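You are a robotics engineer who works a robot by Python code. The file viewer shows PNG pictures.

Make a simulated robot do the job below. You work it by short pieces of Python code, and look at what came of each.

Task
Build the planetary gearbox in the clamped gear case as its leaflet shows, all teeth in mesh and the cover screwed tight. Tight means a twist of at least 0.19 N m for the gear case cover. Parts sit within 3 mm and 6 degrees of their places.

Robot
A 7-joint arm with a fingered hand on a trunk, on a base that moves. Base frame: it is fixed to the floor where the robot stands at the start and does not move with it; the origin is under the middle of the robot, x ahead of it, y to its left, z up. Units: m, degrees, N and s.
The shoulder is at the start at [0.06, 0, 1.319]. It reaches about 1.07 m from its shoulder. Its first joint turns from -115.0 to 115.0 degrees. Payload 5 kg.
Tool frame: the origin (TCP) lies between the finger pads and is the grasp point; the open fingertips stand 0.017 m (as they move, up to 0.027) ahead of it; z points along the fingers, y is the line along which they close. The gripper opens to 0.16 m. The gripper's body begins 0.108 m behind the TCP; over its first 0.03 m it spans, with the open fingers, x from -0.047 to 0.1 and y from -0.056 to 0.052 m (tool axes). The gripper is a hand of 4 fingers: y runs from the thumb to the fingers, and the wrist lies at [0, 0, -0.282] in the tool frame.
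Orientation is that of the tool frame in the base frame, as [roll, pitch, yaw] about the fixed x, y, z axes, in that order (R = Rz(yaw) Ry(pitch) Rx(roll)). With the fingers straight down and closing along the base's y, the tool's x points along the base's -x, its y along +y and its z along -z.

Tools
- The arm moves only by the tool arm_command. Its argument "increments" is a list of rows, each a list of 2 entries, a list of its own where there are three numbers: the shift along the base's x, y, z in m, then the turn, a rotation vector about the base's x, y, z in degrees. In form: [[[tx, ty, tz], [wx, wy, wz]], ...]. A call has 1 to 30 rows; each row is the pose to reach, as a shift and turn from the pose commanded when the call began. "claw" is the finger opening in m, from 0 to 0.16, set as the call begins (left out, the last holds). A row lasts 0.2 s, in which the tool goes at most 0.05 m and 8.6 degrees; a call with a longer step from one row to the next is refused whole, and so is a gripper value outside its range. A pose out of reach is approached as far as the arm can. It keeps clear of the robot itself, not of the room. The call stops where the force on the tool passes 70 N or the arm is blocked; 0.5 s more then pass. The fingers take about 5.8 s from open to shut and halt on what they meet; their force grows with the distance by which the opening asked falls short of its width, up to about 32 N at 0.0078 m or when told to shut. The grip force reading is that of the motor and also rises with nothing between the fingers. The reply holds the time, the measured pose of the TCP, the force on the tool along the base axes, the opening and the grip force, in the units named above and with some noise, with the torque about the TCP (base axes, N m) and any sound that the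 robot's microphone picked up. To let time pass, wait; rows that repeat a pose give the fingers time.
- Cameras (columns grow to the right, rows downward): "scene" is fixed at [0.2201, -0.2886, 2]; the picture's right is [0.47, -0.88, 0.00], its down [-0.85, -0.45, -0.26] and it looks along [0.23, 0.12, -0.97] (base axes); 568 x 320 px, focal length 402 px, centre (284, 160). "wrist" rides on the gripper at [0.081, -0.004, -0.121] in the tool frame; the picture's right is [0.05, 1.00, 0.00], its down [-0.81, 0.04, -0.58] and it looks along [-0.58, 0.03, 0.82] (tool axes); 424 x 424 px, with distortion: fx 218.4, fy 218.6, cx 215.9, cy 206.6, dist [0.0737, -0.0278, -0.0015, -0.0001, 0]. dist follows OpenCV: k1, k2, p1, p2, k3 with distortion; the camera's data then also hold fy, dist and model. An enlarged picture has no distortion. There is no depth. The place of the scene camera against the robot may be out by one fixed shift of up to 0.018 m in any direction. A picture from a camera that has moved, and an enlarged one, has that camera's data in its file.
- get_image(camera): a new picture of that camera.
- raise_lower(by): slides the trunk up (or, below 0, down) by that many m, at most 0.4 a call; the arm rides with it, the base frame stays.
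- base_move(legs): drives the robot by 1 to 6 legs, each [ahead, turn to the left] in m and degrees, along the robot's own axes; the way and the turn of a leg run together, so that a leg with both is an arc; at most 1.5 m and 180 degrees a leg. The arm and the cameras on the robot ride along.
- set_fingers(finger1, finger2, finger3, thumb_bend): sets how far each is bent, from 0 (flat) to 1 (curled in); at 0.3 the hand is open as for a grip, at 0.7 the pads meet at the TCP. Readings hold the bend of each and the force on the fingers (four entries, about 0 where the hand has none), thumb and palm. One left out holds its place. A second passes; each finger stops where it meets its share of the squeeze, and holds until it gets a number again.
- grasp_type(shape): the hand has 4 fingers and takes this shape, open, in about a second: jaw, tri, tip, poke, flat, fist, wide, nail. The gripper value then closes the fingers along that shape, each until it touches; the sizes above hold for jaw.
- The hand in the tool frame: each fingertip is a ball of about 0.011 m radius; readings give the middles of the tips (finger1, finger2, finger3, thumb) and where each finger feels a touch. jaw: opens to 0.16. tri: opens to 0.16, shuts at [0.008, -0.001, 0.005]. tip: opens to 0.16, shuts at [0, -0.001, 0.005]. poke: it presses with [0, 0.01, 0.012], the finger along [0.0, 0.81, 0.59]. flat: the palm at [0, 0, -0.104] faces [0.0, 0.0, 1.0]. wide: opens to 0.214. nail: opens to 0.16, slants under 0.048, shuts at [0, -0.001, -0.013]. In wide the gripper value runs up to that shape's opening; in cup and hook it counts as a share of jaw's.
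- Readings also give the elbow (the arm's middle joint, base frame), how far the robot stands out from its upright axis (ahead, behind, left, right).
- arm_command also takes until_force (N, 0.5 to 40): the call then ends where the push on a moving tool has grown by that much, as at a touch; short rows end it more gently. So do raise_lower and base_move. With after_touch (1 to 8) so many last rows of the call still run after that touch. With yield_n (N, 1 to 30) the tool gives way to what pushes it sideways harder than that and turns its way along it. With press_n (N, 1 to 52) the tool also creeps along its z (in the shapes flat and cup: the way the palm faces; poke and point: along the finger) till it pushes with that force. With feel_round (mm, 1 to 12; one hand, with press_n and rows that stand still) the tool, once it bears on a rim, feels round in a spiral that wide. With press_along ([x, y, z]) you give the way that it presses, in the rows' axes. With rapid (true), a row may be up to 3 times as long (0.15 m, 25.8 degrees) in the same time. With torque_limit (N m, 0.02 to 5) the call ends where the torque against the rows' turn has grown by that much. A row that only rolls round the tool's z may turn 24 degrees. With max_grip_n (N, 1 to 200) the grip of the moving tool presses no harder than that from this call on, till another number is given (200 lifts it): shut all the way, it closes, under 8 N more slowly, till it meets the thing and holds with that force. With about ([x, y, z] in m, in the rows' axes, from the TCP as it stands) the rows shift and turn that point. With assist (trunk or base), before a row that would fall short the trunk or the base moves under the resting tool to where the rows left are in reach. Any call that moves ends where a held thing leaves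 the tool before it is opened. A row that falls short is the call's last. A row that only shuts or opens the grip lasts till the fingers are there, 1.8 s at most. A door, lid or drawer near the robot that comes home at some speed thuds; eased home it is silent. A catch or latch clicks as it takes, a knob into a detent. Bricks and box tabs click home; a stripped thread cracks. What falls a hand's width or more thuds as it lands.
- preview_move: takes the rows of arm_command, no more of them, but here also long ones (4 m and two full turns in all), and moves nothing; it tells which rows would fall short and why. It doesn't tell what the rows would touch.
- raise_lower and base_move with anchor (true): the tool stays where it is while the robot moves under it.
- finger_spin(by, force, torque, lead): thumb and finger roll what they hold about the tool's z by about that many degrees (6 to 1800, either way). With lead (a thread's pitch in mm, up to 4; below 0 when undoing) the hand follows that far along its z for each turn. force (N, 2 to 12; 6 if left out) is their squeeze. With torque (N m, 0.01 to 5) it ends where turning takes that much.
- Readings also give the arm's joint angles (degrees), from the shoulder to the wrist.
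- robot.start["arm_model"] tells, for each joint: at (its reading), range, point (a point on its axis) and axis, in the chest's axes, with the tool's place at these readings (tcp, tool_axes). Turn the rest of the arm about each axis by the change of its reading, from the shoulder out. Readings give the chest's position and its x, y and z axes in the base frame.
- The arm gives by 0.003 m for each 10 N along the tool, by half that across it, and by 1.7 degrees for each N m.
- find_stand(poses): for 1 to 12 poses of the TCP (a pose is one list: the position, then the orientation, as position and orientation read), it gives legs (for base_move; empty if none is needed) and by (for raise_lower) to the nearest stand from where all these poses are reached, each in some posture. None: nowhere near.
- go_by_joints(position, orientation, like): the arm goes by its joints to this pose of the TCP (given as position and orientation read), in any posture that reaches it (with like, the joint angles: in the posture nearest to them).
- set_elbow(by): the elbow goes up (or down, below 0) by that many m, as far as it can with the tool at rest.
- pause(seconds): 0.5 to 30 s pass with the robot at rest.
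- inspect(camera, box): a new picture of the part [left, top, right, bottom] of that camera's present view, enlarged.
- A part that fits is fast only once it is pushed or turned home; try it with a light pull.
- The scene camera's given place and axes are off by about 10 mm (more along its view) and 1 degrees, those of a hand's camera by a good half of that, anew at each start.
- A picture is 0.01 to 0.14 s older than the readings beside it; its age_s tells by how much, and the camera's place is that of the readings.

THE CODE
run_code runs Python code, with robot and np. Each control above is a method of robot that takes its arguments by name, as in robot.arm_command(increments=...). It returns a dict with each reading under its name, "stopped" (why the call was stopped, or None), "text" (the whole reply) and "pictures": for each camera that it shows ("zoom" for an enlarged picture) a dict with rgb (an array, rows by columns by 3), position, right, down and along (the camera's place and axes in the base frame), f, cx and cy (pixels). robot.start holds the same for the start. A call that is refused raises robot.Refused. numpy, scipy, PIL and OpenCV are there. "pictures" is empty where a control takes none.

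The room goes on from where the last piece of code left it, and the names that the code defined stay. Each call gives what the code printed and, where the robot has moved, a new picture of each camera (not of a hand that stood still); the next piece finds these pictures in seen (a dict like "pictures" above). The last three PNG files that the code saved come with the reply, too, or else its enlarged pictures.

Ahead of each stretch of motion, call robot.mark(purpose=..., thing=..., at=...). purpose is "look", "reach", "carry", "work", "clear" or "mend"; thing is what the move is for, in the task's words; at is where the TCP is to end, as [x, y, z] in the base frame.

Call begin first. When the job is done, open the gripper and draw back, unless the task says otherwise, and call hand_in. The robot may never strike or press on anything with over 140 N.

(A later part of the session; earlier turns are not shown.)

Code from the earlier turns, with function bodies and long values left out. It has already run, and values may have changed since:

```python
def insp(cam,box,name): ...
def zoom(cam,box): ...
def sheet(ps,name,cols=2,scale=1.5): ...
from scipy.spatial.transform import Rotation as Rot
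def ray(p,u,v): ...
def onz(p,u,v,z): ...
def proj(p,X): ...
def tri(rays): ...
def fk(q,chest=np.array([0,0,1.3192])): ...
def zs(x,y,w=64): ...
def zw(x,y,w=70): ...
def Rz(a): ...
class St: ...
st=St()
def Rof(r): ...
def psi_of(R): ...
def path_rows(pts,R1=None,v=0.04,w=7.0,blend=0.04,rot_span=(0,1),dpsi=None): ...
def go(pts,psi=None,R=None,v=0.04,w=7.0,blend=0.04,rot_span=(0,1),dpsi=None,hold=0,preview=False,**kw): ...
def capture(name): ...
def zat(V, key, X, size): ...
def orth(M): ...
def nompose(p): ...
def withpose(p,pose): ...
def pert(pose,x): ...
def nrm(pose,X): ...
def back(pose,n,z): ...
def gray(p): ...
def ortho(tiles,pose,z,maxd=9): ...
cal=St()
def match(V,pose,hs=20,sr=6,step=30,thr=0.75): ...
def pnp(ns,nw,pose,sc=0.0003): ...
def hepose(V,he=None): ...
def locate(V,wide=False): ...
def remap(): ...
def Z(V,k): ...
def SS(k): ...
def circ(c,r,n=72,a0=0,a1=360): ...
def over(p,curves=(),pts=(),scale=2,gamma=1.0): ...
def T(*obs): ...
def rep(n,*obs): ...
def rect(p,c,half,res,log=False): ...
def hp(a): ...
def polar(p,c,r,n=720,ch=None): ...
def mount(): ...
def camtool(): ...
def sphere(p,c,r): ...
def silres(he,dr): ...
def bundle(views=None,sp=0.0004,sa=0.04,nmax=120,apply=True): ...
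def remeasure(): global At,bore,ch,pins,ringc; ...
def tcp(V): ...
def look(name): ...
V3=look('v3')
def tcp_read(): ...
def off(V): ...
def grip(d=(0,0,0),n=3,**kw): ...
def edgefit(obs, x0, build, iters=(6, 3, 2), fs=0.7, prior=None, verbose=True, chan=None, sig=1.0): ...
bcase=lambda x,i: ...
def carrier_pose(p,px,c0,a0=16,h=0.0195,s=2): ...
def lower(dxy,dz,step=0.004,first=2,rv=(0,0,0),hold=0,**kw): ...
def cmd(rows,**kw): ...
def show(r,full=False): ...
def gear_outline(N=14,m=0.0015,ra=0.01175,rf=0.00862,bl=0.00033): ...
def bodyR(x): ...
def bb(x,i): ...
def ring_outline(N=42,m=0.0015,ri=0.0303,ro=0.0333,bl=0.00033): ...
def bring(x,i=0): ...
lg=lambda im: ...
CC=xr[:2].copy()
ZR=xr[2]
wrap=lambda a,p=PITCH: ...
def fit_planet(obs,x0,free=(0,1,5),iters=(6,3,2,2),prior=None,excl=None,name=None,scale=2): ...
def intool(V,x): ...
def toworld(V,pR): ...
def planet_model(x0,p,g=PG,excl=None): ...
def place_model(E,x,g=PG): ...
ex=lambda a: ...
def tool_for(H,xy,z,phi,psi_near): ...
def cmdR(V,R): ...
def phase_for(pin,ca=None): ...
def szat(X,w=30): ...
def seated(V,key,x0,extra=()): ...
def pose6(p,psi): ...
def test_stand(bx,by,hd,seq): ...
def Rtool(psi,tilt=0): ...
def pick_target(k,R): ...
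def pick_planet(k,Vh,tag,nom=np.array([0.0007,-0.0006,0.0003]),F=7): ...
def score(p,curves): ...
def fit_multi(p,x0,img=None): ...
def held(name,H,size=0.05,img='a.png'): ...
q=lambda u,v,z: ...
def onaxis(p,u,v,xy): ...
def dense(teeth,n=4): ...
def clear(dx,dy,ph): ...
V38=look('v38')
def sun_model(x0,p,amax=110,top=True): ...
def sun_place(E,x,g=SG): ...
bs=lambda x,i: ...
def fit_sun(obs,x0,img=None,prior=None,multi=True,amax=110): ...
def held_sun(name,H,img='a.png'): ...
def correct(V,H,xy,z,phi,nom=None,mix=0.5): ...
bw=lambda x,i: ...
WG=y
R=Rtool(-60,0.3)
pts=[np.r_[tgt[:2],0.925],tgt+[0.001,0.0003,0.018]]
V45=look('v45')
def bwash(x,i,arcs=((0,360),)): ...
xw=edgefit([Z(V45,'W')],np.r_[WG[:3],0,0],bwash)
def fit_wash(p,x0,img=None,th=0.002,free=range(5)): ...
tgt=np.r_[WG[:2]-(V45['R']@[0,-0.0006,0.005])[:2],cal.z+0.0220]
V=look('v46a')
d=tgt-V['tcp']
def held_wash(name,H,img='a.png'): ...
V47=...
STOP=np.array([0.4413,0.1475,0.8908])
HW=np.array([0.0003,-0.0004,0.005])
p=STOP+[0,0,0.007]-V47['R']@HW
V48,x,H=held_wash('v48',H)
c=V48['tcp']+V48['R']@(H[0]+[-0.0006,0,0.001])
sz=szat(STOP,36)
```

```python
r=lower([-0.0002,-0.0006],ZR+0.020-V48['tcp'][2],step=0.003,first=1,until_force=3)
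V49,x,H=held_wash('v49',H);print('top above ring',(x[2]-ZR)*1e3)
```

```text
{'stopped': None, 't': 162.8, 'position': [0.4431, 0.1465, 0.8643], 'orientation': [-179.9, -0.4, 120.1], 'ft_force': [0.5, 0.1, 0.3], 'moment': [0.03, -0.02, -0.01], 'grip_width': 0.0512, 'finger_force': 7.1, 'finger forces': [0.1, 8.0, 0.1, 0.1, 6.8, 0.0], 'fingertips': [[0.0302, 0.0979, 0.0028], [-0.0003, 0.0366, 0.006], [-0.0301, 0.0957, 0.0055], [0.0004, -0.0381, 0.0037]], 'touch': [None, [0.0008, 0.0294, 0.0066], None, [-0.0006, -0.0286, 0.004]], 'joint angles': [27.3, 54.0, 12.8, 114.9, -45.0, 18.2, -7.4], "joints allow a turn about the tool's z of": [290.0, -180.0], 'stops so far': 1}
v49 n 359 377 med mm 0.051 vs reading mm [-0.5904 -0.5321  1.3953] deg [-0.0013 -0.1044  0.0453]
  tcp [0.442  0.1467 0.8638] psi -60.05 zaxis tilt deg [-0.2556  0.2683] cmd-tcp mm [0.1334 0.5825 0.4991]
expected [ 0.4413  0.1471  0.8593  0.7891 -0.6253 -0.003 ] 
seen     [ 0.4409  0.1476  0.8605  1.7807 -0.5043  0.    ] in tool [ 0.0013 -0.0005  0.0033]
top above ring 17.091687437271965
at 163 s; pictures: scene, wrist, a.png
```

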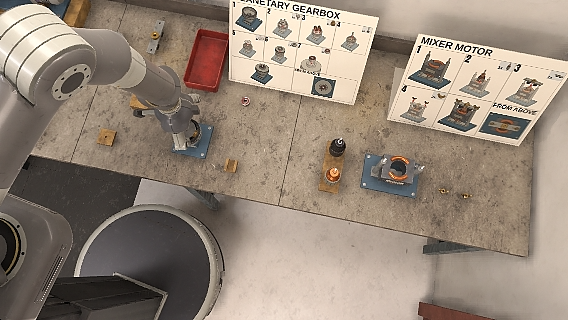

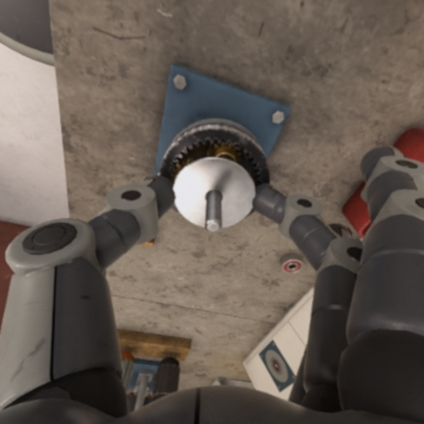

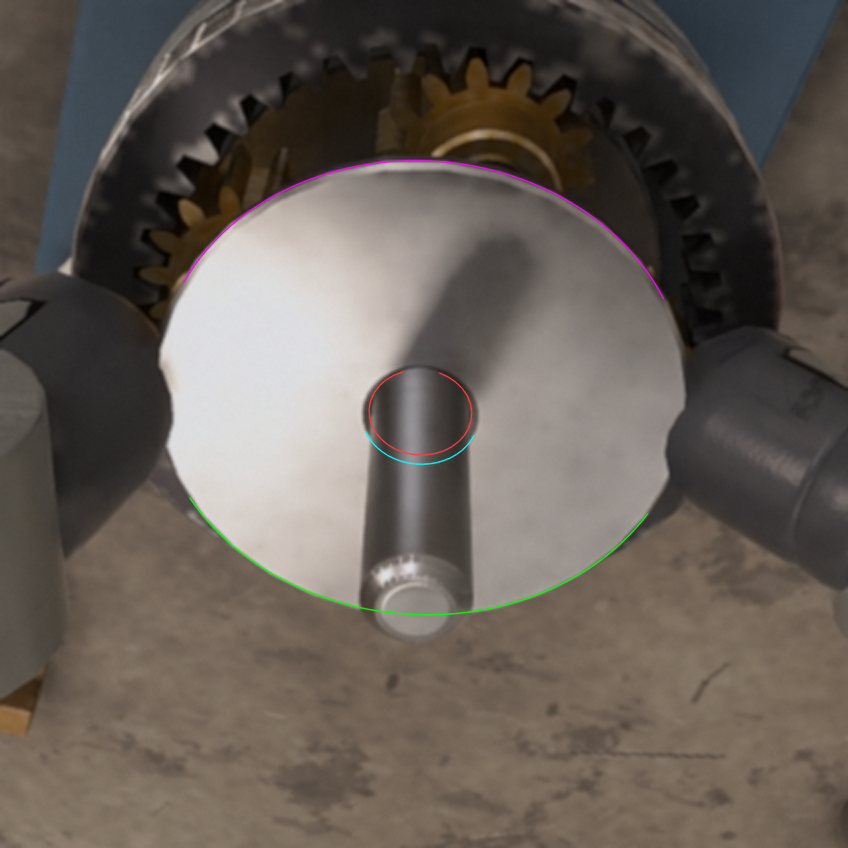

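```python
robot.mark(purpose='clear',thing='washer',at=[float(st.p[0]),float(st.p[1]),float(st.p[2]+0.06)])
r=cmd([[[0,0,z],[0,0,0]] for z in (0.0005,0.001,0.002,0.008,0.022,0.04,0.054,0.06)],claw=0.07);show(r)
V50=look('v50');zat(V50,'W',np.r_[CC,ZR+0.017],0.1)
sz=szat(np.r_[CC,ZR+0.017],50)
obs=[Z(V50,'W'),sz]
bw2=lambda x,i:[(circ(x[:3],WG[3],120),0)]
y=edgefit(obs,[*STOP[:2],ZR+0.011],bw2,iters=(4,3,2));print('washer top above ring',(y[2]-ZR)*1e3)
sheet([over(p,[circ(y,WG[3]),circ(STOP,0.0035)],gamma=.8,scale=s) for p,s in zip(obs,(2,1.6))],'a.png',scale=1)
obs=[Z(V38,'cover'),SS('cover'),Z(V3,'cover')]
ct=rep('boss',(obs[0],387,549,2),(obs[1],1238-852,176,1.5))
def bcov(x,i):
    c=x[:2];o=obs[i]['position'][:2]-c;az=np.degrees(np.arctan2(o[1],o[0]))
    return [(circ([*c,x[2]],x[3],80),0),(circ([*c,x[4]],x[5],120),0),(circ([*c,cal.z],x[6],60,az-70,az+70),0),(circ([*c,x[7]],x[8],40,az+90,az+270),0),(circ([*c,x[4]],x[9],40,az-70,az+70),0)]
y=edgefit(obs[:2],[ct[0],ct[1],ct[2],0.0215,ct[2]-0.016,0.045,0.0455,ct[2]-0.0015,0.0153,0.022],bcov,iters=(10,6,4,2,2));CG=y
print(y*1e3,'boss top',(y[2]-cal.z)*1e3,'top',(y[4]-cal.z)*1e3)
sheet([over(p,[c for c,_ in bcov(y,i)],gamma=.8,scale=s) for i,(p,s) in enumerate(zip(obs[:2],(2,1.6)))],'b.png',scale=1)
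```

```text
{'stopped': None, 't': 165.7, 'position': [0.4413, 0.1444, 0.9246], 'orientation': [-179.8, -0.3, 120.1], 'ft_force': [0.8, -0.7, 0.0], 'moment': [0.03, -0.01, -0.03], 'grip_width': 0.0695, 'finger_force': 0.1, 'finger forces': [0.0, 0.1, 0.1, 0.1, 0.1, 0.0], 'fingertips': [[0.0298, 0.1246, -0.0151], [0.0, 0.0451, 0.0061], [-0.03, 0.1239, -0.0153], [-0.0009, -0.0473, 0.0044]], 'joint angles': [31.6, 46.1, 17.8, 118.4, -43.2, 24.5, -12.7], "joints allow a turn about the tool's z of": [290.0, -170.0], 'stops so far': 1}
v50 n 414 437 med mm 0.053 vs reading mm [-0.4247  0.7154  0.3774] deg [-0.1342 -0.0069  0.1189]
  tcp [0.4412 0.1457 0.9241] psi -60.01 zaxis tilt deg [-0.1836  0.2056] cmd-tcp mm [0.9603 1.6309 0.1867]
fit [0.4406 0.1472 0.8545] med px 0.32
washer top above ring 11.145420454934495
boss [0.6032 0.5585 0.7957] h 37.94 [0.17 0.17]
fit [0.6028 0.5583 0.7962 0.0215 0.7828 0.0445 0.044  0.7952 0.0152 0.0206] med px 0.26
[602.7713 558.3409 796.235   21.4538 782.7578  44.4639  44.0138 795.2063  15.1987  20.5679] boss top 38.431495319524615 top 24.954249154857997
at 166 s; pictures: scene, wrist, a.png, b.png
```

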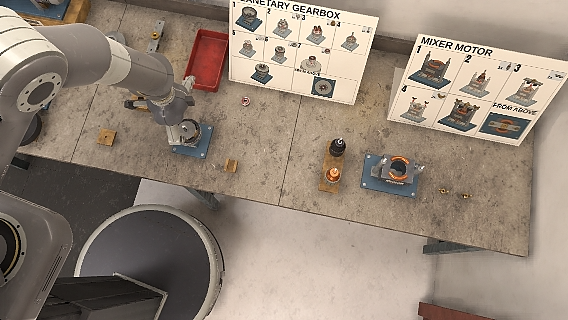

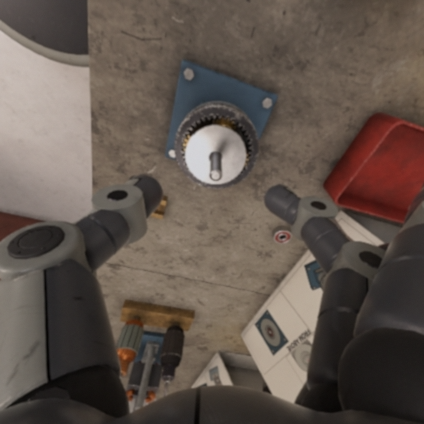

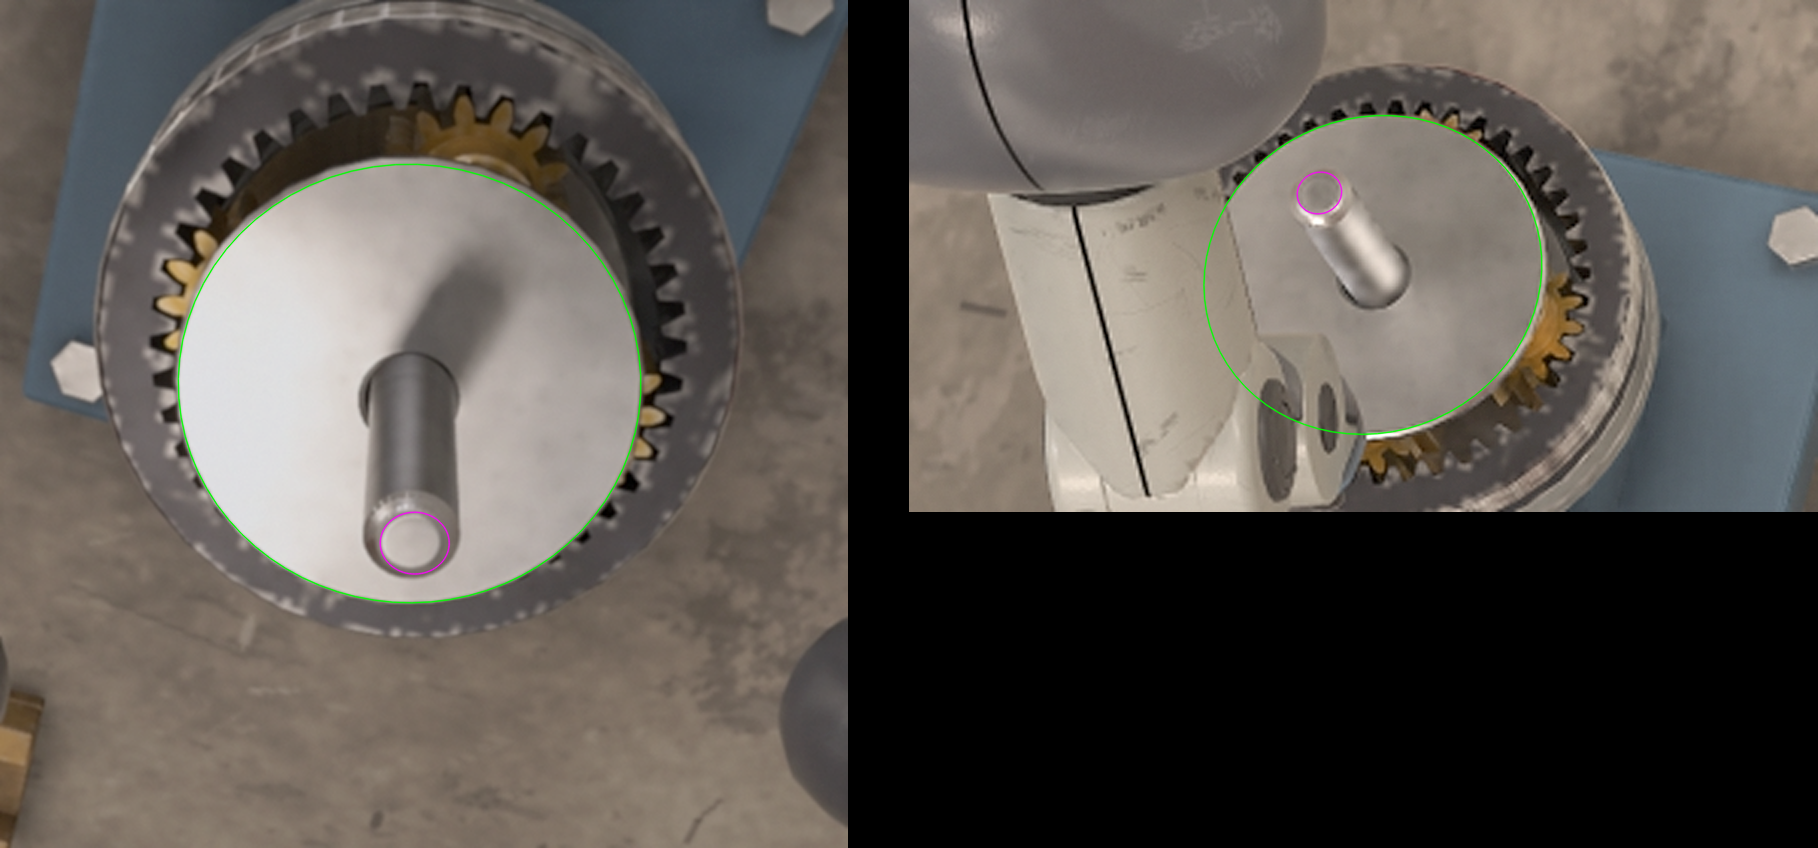

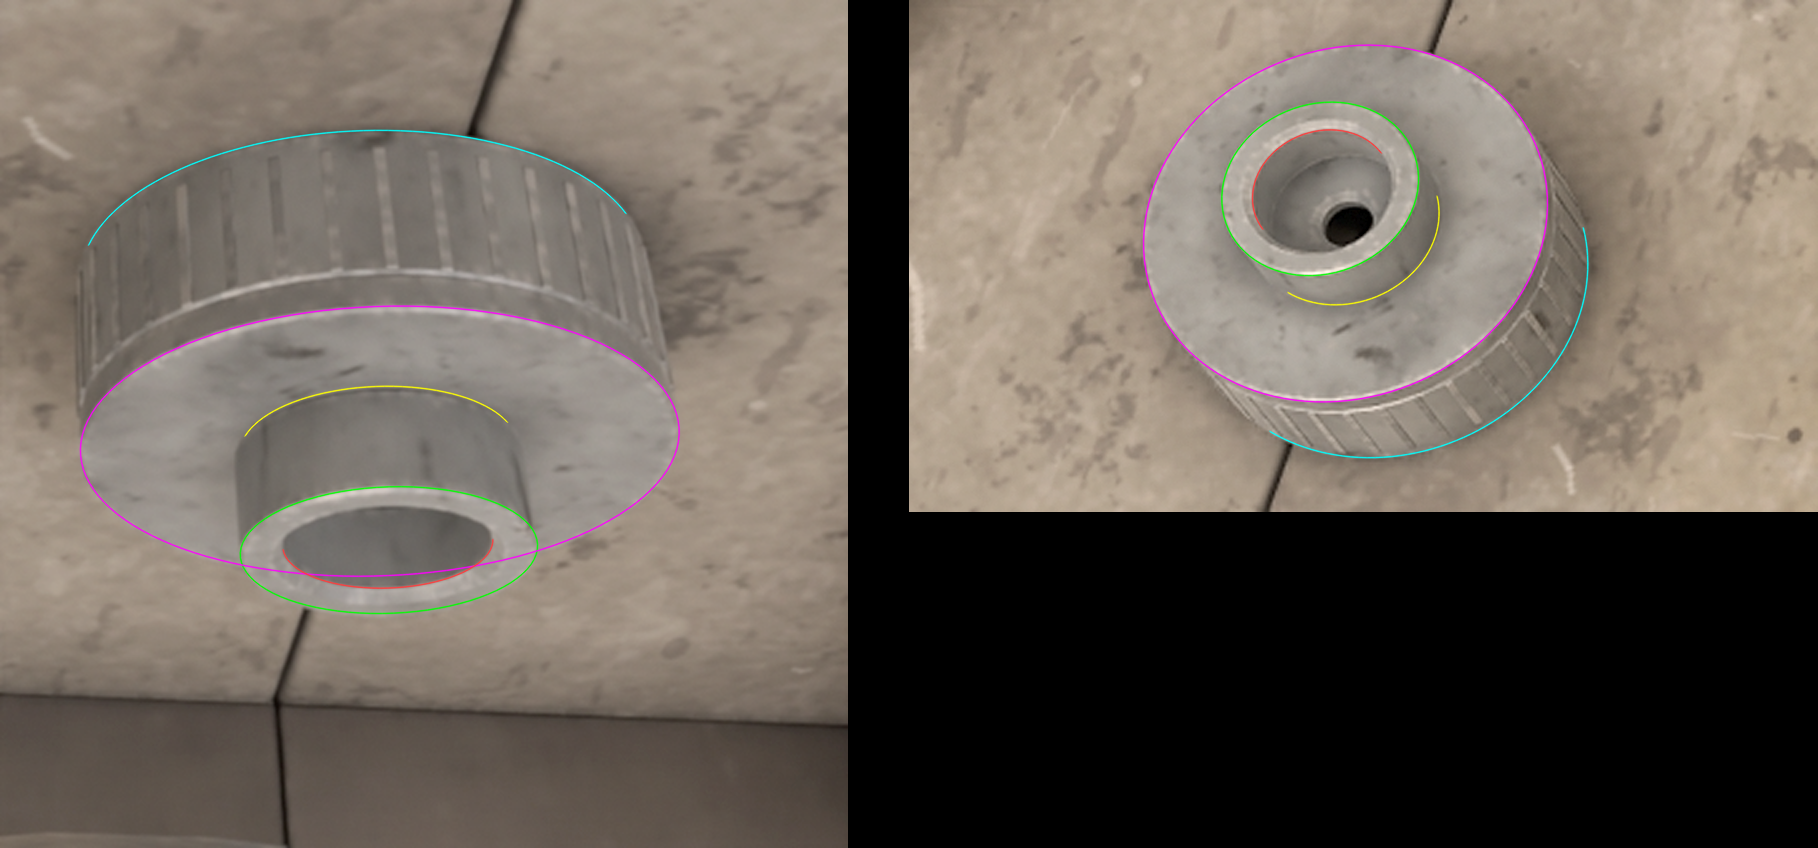

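```python
R=Rtool(62,0.3);tgt=np.r_[CG[:2]-(R@[0,-0.0005,0.005])[:2],cal.z+0.0225]
robot.mark(purpose='reach',thing='gear case cover',at=[float(a) for a in tgt])
pts=[[0.49,0.27,0.93],np.r_[tgt[:2],0.89],tgt+[0.001,0.0008,0.028]]
go(pts+[tgt],R=R,v=0.028,w=8,blend=0.06,rot_span=(0.05,0.85),hold=2,preview=True)
r=go(pts,R=R,v=0.028,w=8,blend=0.06,rot_span=(0.05,0.85),hold=2,claw=0.104)
V51=look('v51');zat(V51,'C',np.r_[CG[:2],cal.z+0.02],0.125)
obs=[Z(V38,'cover'),SS('cover'),Z(V51,'C')]
y=edgefit(obs,CG,bcov,iters=(6,4,2,2));CG=y
print(y*1e3,'boss top',(y[2]-cal.z)*1e3,'top',(y[4]-cal.z)*1e3)
sheet([over(obs[2],[c for c,_ in bcov(y,2)],gamma=.8,scale=2.5)],'a.png',scale=1,cols=1);print((tgt-V51['tcp'])*1e3)
```

```text
24 every row is in reach
fingertips at the last pose, as now bent (base frame): [[0.477, 0.59, 0.795], [0.562, 0.579, 0.774], [0.506, 0.643, 0.794], [0.643, 0.536, 0.776]]
{'stopped': None, 't': 170.5, 'position': [0.6026, 0.5592, 0.8083], 'orientation': [-180.0, -0.3, -118.3], 'ft_force': [0.1, -0.3, 0.4], 'mean force': [0.29, -0.51, -0.04], 'moment': [0.0, -0.02, -0.02], 'grip_width': 0.1009, 'finger_force': 0.1, 'finger forces': [0.0, 0.0, 0.1, 0.0, 0.0, 0.0], 'fingertips': [[0.0298, 0.1246, -0.0151], [0.0002, 0.0619, 0.0066], [-0.03, 0.1239, -0.0153], [-0.0001, -0.0651, 0.0043]], 'joint angles': [-6.4, 88.5, 37.7, 50.1, -66.4, 63.2, -119.4], "joints allow a turn about the tool's z of": [340.0, -50.0], 'stops so far': 1}
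v51 n 101 120 med mm 0.045 vs reading mm [ 0.5256 -1.5587 -0.0649] deg [0.0421 0.0299 0.1382]
  tcp [0.6033 0.5579 0.8076] psi 61.67 zaxis tilt deg [-0.0432 -0.1769] cmd-tcp mm [0.0177 1.496  0.7217]
fit [0.6028 0.5583 0.7962 0.0214 0.7828 0.0445 0.0442 0.7952 0.0152 0.0208] med px 0.26
[602.7869 558.3204 796.2349  21.4349 782.8099  44.468   44.2455 795.2142  15.1917  20.8347] boss top 38.43130809823514 top 25.006342579164343
[ -0.9823   0.696  -27.2783]
at 171 s; pictures: scene, wrist, a.png
```

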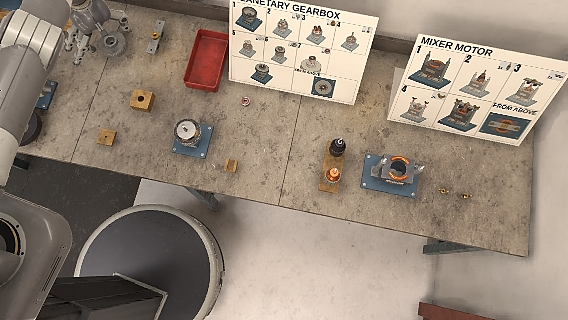

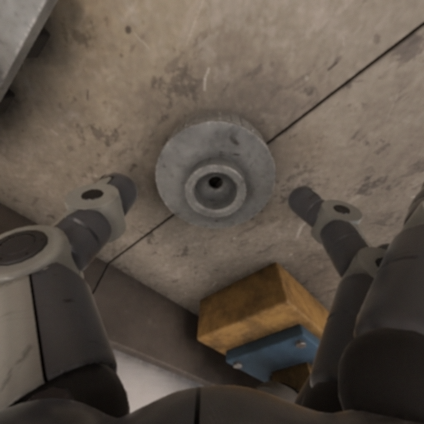

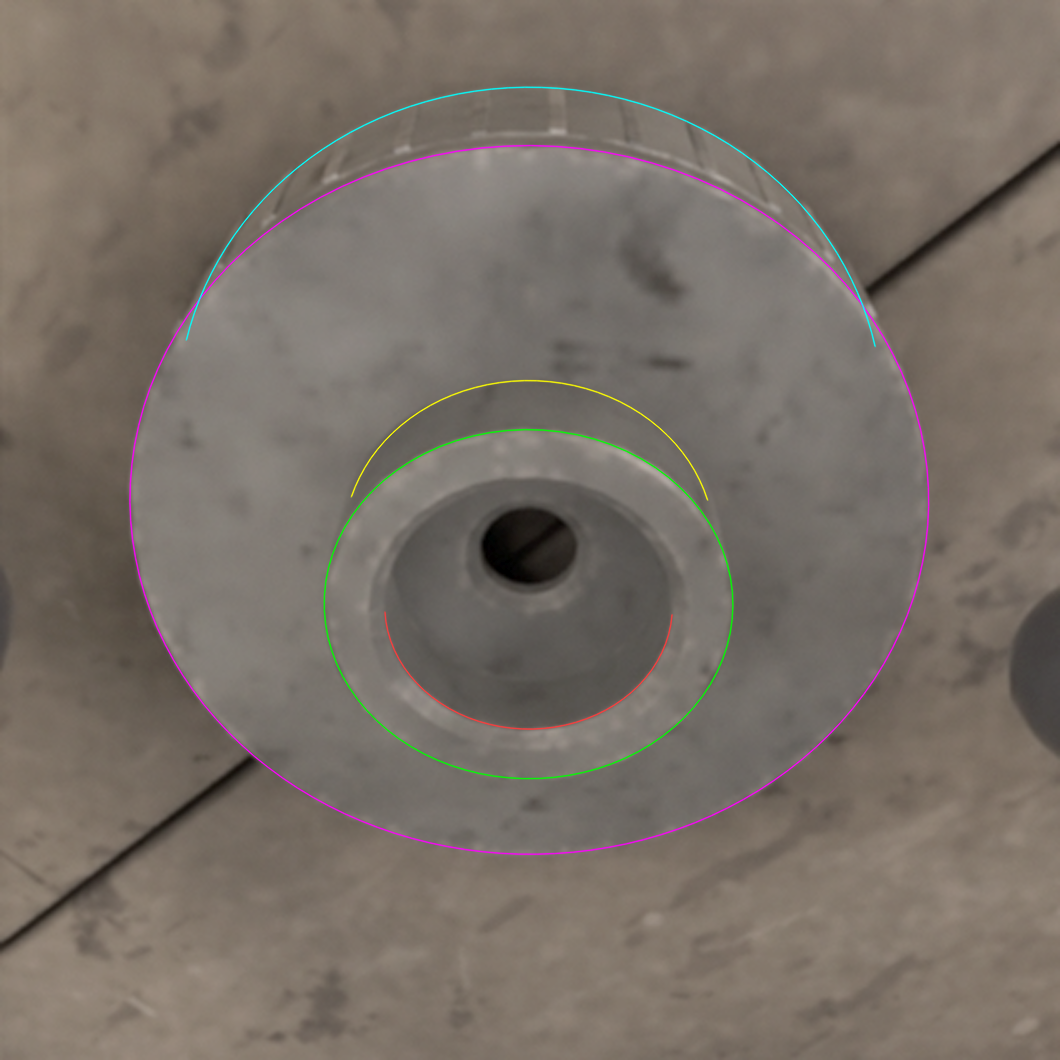

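```python
def cover_curves(x,p):
    R=Rot.from_rotvec([x[3],x[4],0],degrees=True).as_matrix();o=p['position']-x[:3];az=np.round(np.degrees(np.arctan2(o[1],o[0]))/10)*10
    hb,ht=CG[2]-cal.z,CG[4]-cal.z
    cs=[circ([0,0,hb],CG[3],80),circ([0,0,ht],CG[5],50,az-65,az+65),circ([0,0,ht],CG[5],50,az+112,az+248),circ([0,0,0],CG[6],50,az-50,az+50),circ([0,0,hb-0.001],CG[8],40,az+90,az+270)]
    return [(c@R.T+x[:3],0) for c in cs]
def held_cover(name,H,img='a.png',x0=None,scene=False):
    V=look(name)
    if x0 is None: x0=toworld(V,H)
    zat(V,'C',x0[:3]+[0,0,0.02],0.13);obs=[Z(V,'C')]
    if scene: obs.append(szat(x0[:3]+[0,0,0.02],60));V['sz']=obs[1]
    x=np.r_[edgefit(obs,x0[:5],lambda y,i:cover_curves(y,obs[i]),iters=(8,5,3,2,2),verbose=False,chan=lambda im:1.5*im.mean(2)),x0[5]]
    if img: sheet([over(p,[c for c,_ in cover_curves(x,p)],gamma=.8,scale=s) for p,s in zip(obs,(2,1.5))],img,cols=len(obs),scale=1)
    H2=intool(V,x);print('expected',x0,'\nseen    ',x,'in tool',H2[0],'bottom-ring mm %.2f'%((x[2]-ZR)*1e3),'off axis',(x[:2]-CC)*1e3);return V,x,H2
d=tgt+0.6*np.array([0.0005,0.0008,0.0003])+0.4*(st.p-V51['tcp'])-st.p
r=lower(d[:2],d[2],step=0.0045,first=1,hold=1,until_force=4)
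V=look('v52a');d=tgt-V['tcp'];print('error',d*1e3)
if np.abs(d).max()<0.002:
    r=grip(np.r_[0.8*d[:2],0],n=5,claw=0.0,max_grip_n=14)
    V52,x,H=held_cover('v52',None,'b.png',x0=np.r_[CG[:2],cal.z,0,0,0])
    if st.last['finger_force']>8 and abs(H[0][0])<0.002:
        robot.mark(purpose='carry',thing='gear case cover',at=[float(CC[0]),float(CC[1]),float(ZR+0.02)])
        r=cmd([[[0,0,z],[0,0,0]] for z in (0.001,0.004,0.008,0.010)]);show(r)
        V53,x,H=held_cover('v53',H)
```

```text
{'stopped': None, 't': 172.3, 'position': [0.6032, 0.5584, 0.7807], 'orientation': [-180.0, -0.3, -118.3], 'ft_force': [0.6, -0.4, -0.3], 'moment': [0.03, -0.02, 0.0], 'grip_width': 0.1009, 'finger_force': 0.0, 'finger forces': [0.0, 0.0, 0.0, 0.0, 0.0, 0.0], 'fingertips': [[0.0298, 0.1246, -0.0151], [0.0002, 0.0619, 0.0066], [-0.03, 0.1239, -0.0153], [-0.0001, -0.0651, 0.0043]], 'joint angles': [-7.7, 92.2, 37.3, 45.8, -66.0, 62.6, -120.6], "joints allow a turn about the tool's z of": [330.0, -50.0], 'stops so far': 1}
v52a n 83 88 med mm 0.050 vs reading mm [ 0.5778 -0.2569 -0.2269] deg [-0.0195  0.065   0.1818]
  tcp [0.6029 0.5582 0.7796] psi 61.65 zaxis tilt deg [-0.0416 -0.1775] cmd-tcp mm [-0.252   1.4805  1.152 ]
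error [-0.5591  0.4021  0.6834]
{'stopped': None, 't': 174.7, 'position': [0.603, 0.5588, 0.7812], 'orientation': [-180.0, -0.3, -118.3], 'ft_force': [-0.5, -0.6, -0.4], 'mean force': [-0.28, -0.75, -0.07], 'moment': [-0.01, 0.0, 0.03], 'grip_width': 0.0821, 'finger_force': 14.0, 'finger forces': [0.0, 13.0, 0.0, 0.1, 13.4, 0.0], 'fingertips': [[0.0305, 0.0992, 0.0027], [0.0, 0.0504, 0.0064], [-0.0301, 0.0984, 0.0021], [0.0004, -0.0554, 0.0042]], 'touch': [None, [0.0, 0.0426, 0.0055], None, [-0.0002, -0.046, 0.004]], 'joint angles': [-7.7, 92.1, 37.3, 45.9, -66.0, 62.6, -120.5], "joints allow a turn about the tool's z of": [330.0, -50.0], 'stops so far': 1}
v52 n 76 80 med mm 0.044 vs reading mm [ 0.5482 -0.2534 -0.2899] deg [-0.0031  0.0428  0.1734]
  tcp [0.6028 0.5586 0.7801] psi 61.64 zaxis tilt deg [-0.0079 -0.1502] cmd-tcp mm [-0.5516  1.347   0.6597]
expected [0.6028 0.5583 0.7578 0.     0.     0.    ] 
seen     [ 0.6039  0.5577  0.7579 -0.1733 -0.076   0.    ] in tool [ 0.0002 -0.0014  0.0222] bottom-ring mm -85.50 off axis [162.4668 409.7487]
{'stopped': None, 't': 176.1, 'position': [0.6037, 0.5591, 0.7898], 'orientation': [-180.0, -0.3, -118.3], 'ft_force': [0.4, -0.2, -1.5], 'moment': [0.01, -0.03, -0.02], 'grip_width': 0.097, 'finger_force': 13.7, 'finger forces': [0.1, 13.1, 0.1, 0.0, 12.9, 0.1], 'fingertips': [[0.0294, 0.0949, 0.0038], [0.0001, 0.0505, 0.0069], [-0.0301, 0.095, 0.0062], [-0.0005, -0.0559, 0.0047]], 'touch': [None, [0.0009, 0.043, 0.0061], None, [-0.0003, -0.0445, 0.0044]], 'joint angles': [-7.2, 90.6, 37.1, 47.8, -65.9, 62.5, -119.8], "joints allow a turn about the tool's z of": [330.0, -50.0], 'stops so far': 1}
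v53 n 72 75 med mm 0.044 vs reading mm [-0.5103 -0.4376 -0.2737] deg [ 0.0291  0.0156 -0.0213]
  tcp [0.6024 0.5582 0.7899] psi 61.65 zaxis tilt deg [-0.014  -0.1596] cmd-tcp mm [-0.175   1.7522  0.8593]
expected [ 0.6035  0.5573  0.7677 -0.1827 -0.0699  0.0023] 
seen     [ 0.6037  0.5573  0.7682 -0.3352 -0.746   0.0023] in tool [ 0.0001 -0.0015  0.0217] bottom-ring mm -75.17 off axis [162.2393 409.3725]
at 176 s; pictures: scene, wrist, b.png, a.png
```

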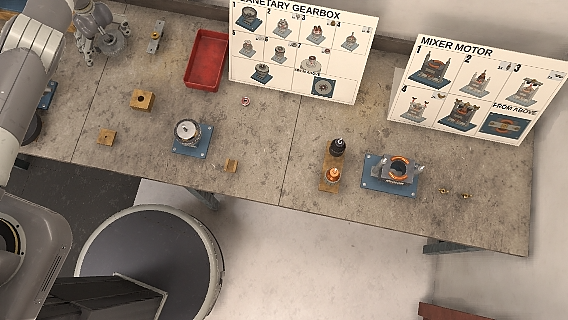

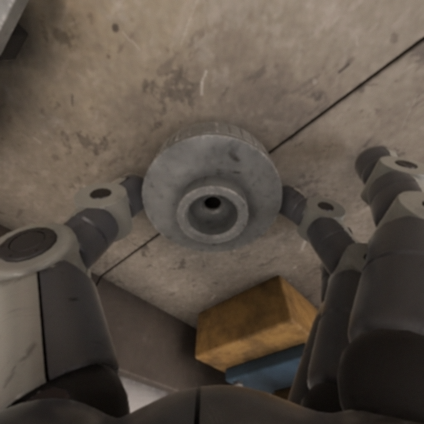

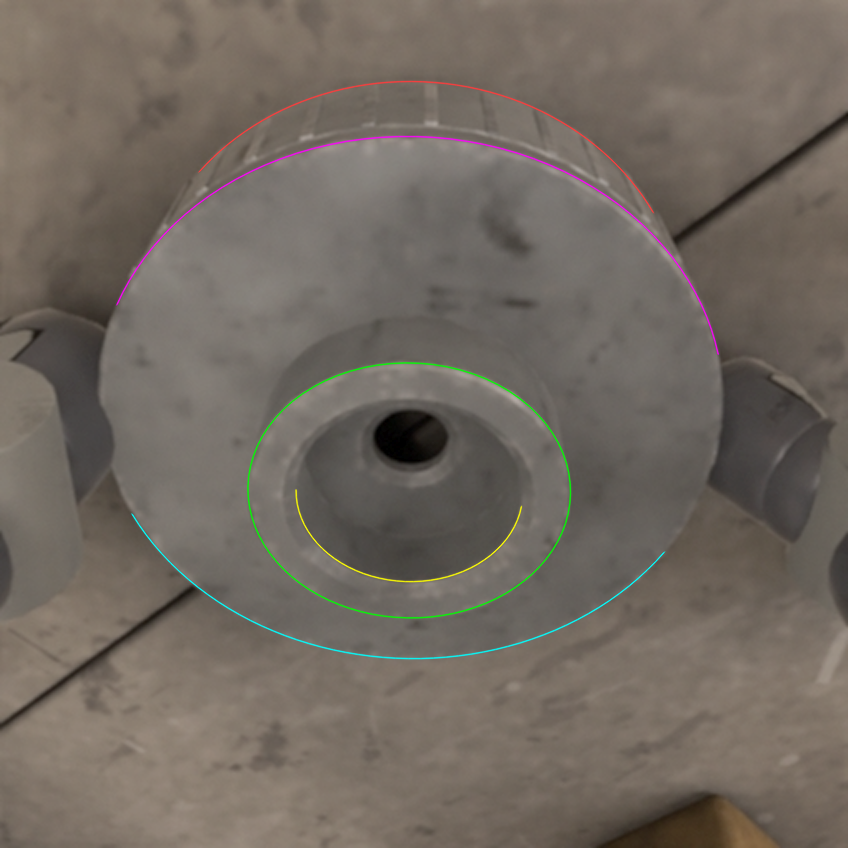

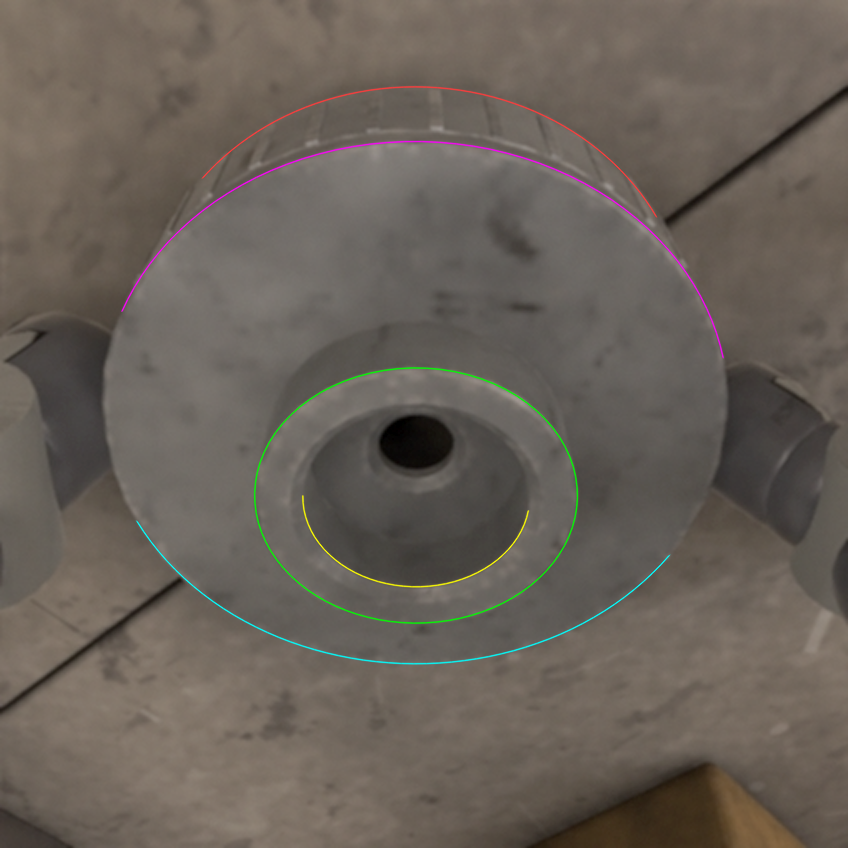

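```python
def tool_axis(H,xy,z,psi):
    R=H[1].T;R=Rz(psi-psi_of(R))@R
    return np.r_[xy,z]-R@H[0],R
AX=(CC+STOP[:2])/2
p,R=tool_axis(H,AX,0.876,96);print(p,np.degrees(R[:2,2]))
pts=[np.r_[st.p[:2]-[0.005,0.008],0.86],[0.50,0.28,0.945],np.r_[p[:2],0.945],p+[0.001,0.0005,0]]
go(pts+[p-[0,0,0.042]],R=cmdR(V53,R),v=0.03,blend=0.035,rot_span=(0.2,0.9),hold=2,preview=True)
r=go(pts,R=cmdR(V53,R),v=0.03,blend=0.035,rot_span=(0.2,0.9),hold=2)
V54,x,H=held_cover('v54',H,scene=False)
sz=szat(x[:3],60);sheet([over(sz,[c for c,_ in cover_curves(x,sz)]+[circ(STOP,0.0035)],gamma=.8,scale=2)],'c.png',cols=1,scale=1)
```

```text
[0.4401 0.1478 0.8977] [-0.7265 -0.2839]
24 every row is in reach
fingertips at the last pose, as now bent (base frame): [[0.348, 0.107, 0.853], [0.389, 0.141, 0.85], [0.342, 0.166, 0.851], [0.494, 0.153, 0.85]]
{'stopped': None, 't': 181.0, 'position': [0.4405, 0.1475, 0.8973], 'orientation': [179.4, -0.4, -83.4], 'ft_force': [-0.1, -1.2, -1.8], 'mean force': [0.4, 0.05, -1.44], 'moment': [0.01, 0.0, -0.02], 'grip_width': 0.097, 'finger_force': 13.8, 'finger forces': [0.0, 13.2, 0.0, 0.0, 13.1, 0.0], 'fingertips': [[0.0294, 0.0949, 0.0038], [0.0001, 0.0505, 0.0069], [-0.0301, 0.095, 0.0062], [-0.0005, -0.0559, 0.0047]], 'touch': [None, [0.0, 0.0433, 0.0059], None, [0.0004, -0.045, 0.0048]], 'joint angles': [46.4, 56.3, 35.3, 116.8, -77.7, 37.0, -148.3], "joints allow a turn about the tool's z of": [360.0, -20.0], 'stops so far': 1}
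v54 n 417 474 med mm 0.059 vs reading mm [ 0.9632 -1.0545  0.0539] deg [-0.0091  0.0751 -0.0149]
  tcp [0.4409 0.1463 0.8974] psi 96.38 zaxis tilt deg [-0.7131 -0.4177] cmd-tcp mm [0.1799 2.0153 0.2723]
expected [ 0.4422  0.1462  0.8757 -0.1289 -0.0115 34.739 ] 
seen     [ 0.4423  0.1462  0.8758 -0.0839 -0.1149 34.739 ] in tool [ 0.0001 -0.0016  0.0216] bottom-ring mm 32.43 off axis [ 0.8402 -1.7773]
at 181 s; pictures: scene, wrist, a.png, c.png
```

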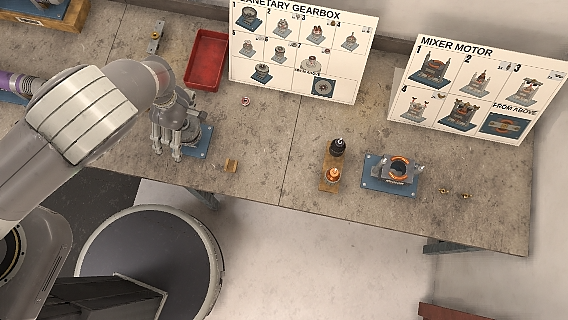

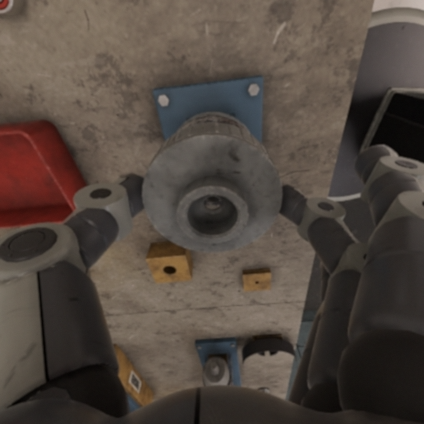

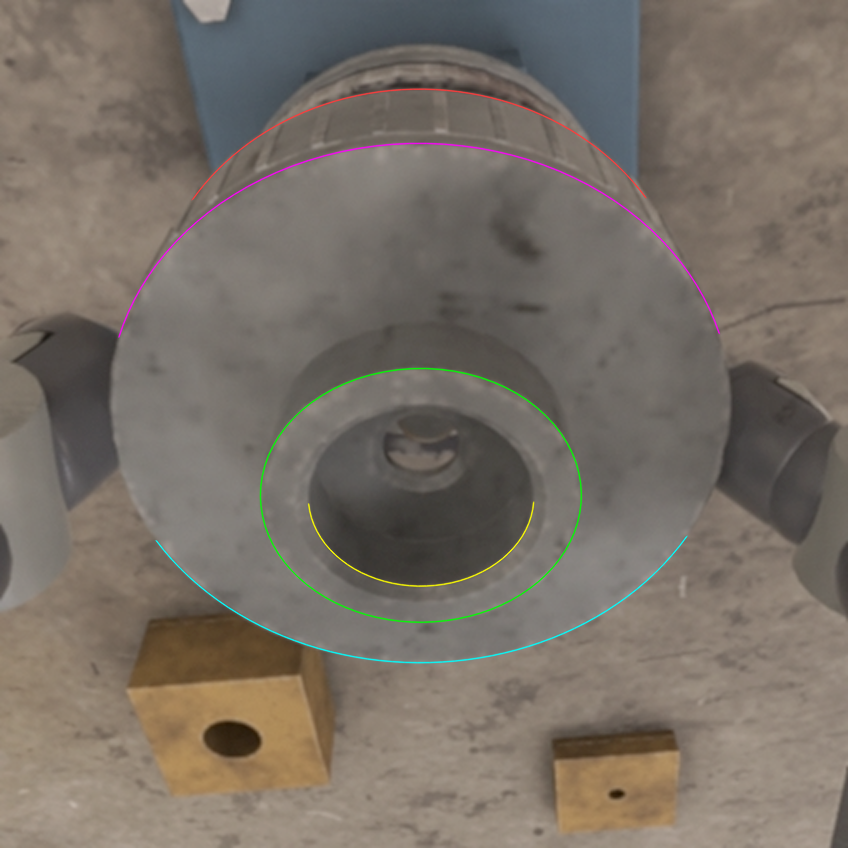

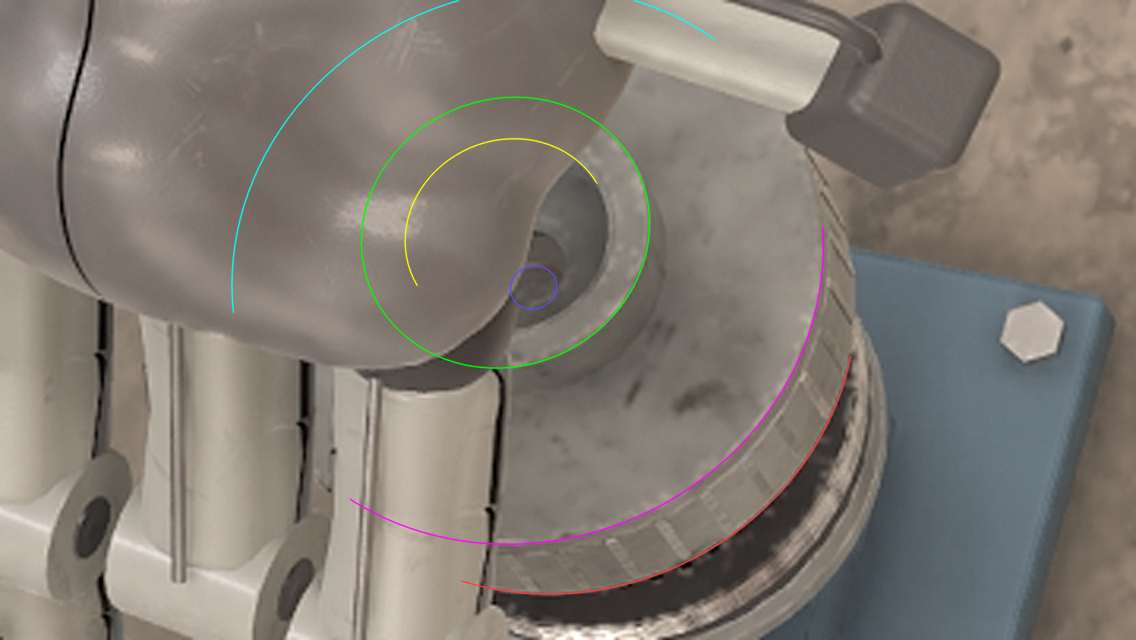

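```python
dxy=[-0.0008,0.0014];dz=ZR+0.003-x[2]
rows=[[[dxy[0],dxy[1],float(z)],[0,0,0]] for z in np.r_[-0.0005,np.linspace(-0.002,dz,10),dz]]
r=cmd(rows,until_force=4);show(r)
V55,x,H=held_cover('v55',H)
```

```text
{'stopped': None, 't': 183.5, 'position': [0.4409, 0.1486, 0.8687], 'orientation': [179.3, -0.3, -83.6], 'ft_force': [0.0, 0.2, -1.3], 'moment': [0.02, 0.02, 0.0], 'grip_width': 0.097, 'finger_force': 14.4, 'finger forces': [0.0, 13.1, 0.2, 0.1, 13.2, 0.0], 'fingertips': [[0.0294, 0.0949, 0.0038], [0.0001, 0.0505, 0.0069], [-0.0301, 0.095, 0.0062], [-0.0005, -0.0559, 0.0047]], 'touch': [None, [0.0, 0.0437, 0.0062], None, [0.0, -0.0456, 0.0052]], 'joint angles': [44.1, 59.6, 32.4, 115.2, -80.4, 34.5, -144.7], "joints allow a turn about the tool's z of": [360.0, -20.0], 'stops so far': 1}
v55 n 410 454 med mm 0.064 vs reading mm [ 0.1708 -2.1203  0.2566] deg [0.0711 0.0646 0.0449]
  tcp [0.4403 0.1477 0.868 ] psi 96.38 zaxis tilt deg [-0.7456 -0.3927] cmd-tcp mm [0.0391 2.0302 0.2935]
expected [ 0.4416  0.1476  0.8464 -0.059  -0.0824 34.7371] 
seen     [ 0.4416  0.1475  0.8465 -0.0803 -0.0673 34.7371] in tool [ 0.0002 -0.0016  0.0215] bottom-ring mm 3.08 off axis [ 0.1674 -0.4492]
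at 184 s; pictures: scene, wrist, a.png
```

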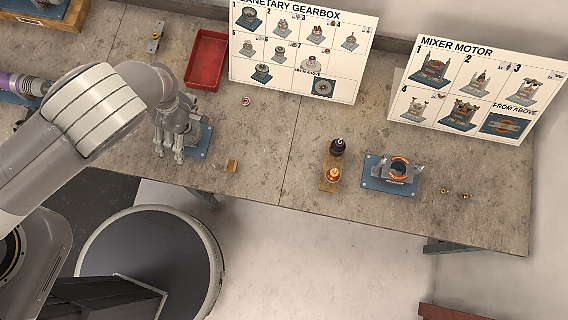

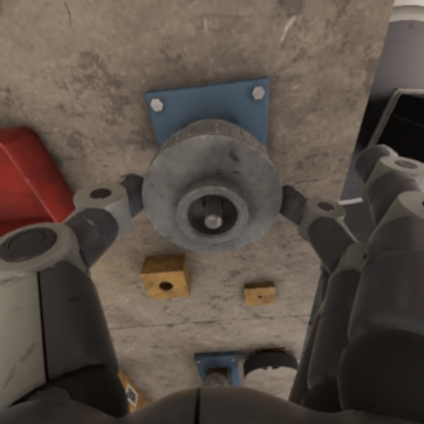

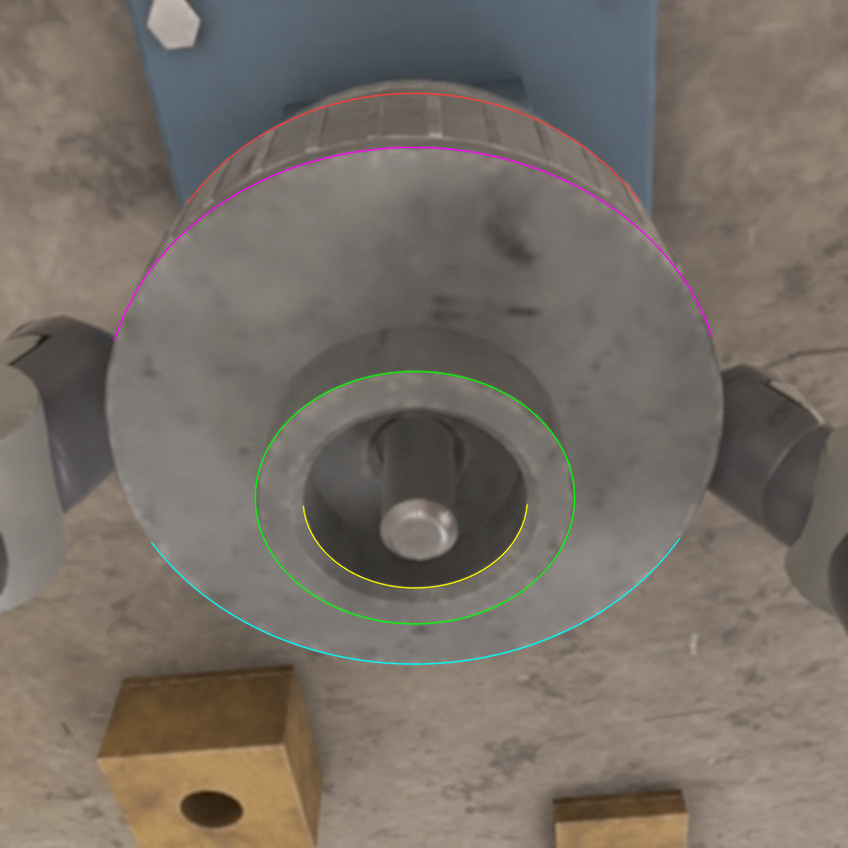

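```python
r=lower([-0.0002,0.0004],-0.013,step=0.001,first=1,until_force=5)
V56,x,H=held_cover('v56',H)
```

```text
{'stopped': "stopped in row 10: the force on the tool changed by as much as was asked; the commanded pose now lies on the row's line, as far along as the tool got", 't': 186.0, 'position': [0.4398, 0.1479, 0.8608], 'orientation': [179.2, -0.4, -83.6], 'ft_force': [-0.4, 0.2, 0.5], 'moment': [-0.01, 0.0, -0.02], 'grip_width': 0.0971, 'finger_force': 14.4, 'finger forces': [0.0, 13.0, 0.0, 0.1, 13.0, 0.0], 'fingertips': [[0.0294, 0.0949, 0.0038], [0.0004, 0.0497, 0.006], [-0.0301, 0.095, 0.0062], [-0.0005, -0.0559, 0.0047]], 'touch': [None, [-0.0005, 0.0434, 0.0055], None, [0.001, -0.0448, 0.0052]], 'joint angles': [43.5, 60.3, 31.6, 114.8, -81.0, 33.9, -143.8], "joints allow a turn about the tool's z of": [360.0, -30.0], 'stops so far': 1, 'stopped in row 10': "the force on the tool changed by as much as was asked; the commanded pose now lies on the row's line, as far along as the tool got"}
v56 n 413 451 med mm 0.063 vs reading mm [ 0.601  -1.9558 -0.429 ] deg [-0.0077  0.0312  0.0092]
  tcp [0.4401 0.148  0.8615] psi 96.35 zaxis tilt deg [-0.7119 -0.4142] cmd-tcp mm [-0.0033  2.1017 -0.6674]
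expected [ 0.4414  0.1478  0.8399 -0.1022 -0.1012 34.7073] 
seen     [ 0.4415  0.1478  0.8401 -0.0912  0.0247 34.7073] in tool [ 0.0002 -0.0016  0.0214] bottom-ring mm -3.33 off axis [ 0.0347 -0.1865]
at 186 s; pictures: scene, wrist, a.png
```

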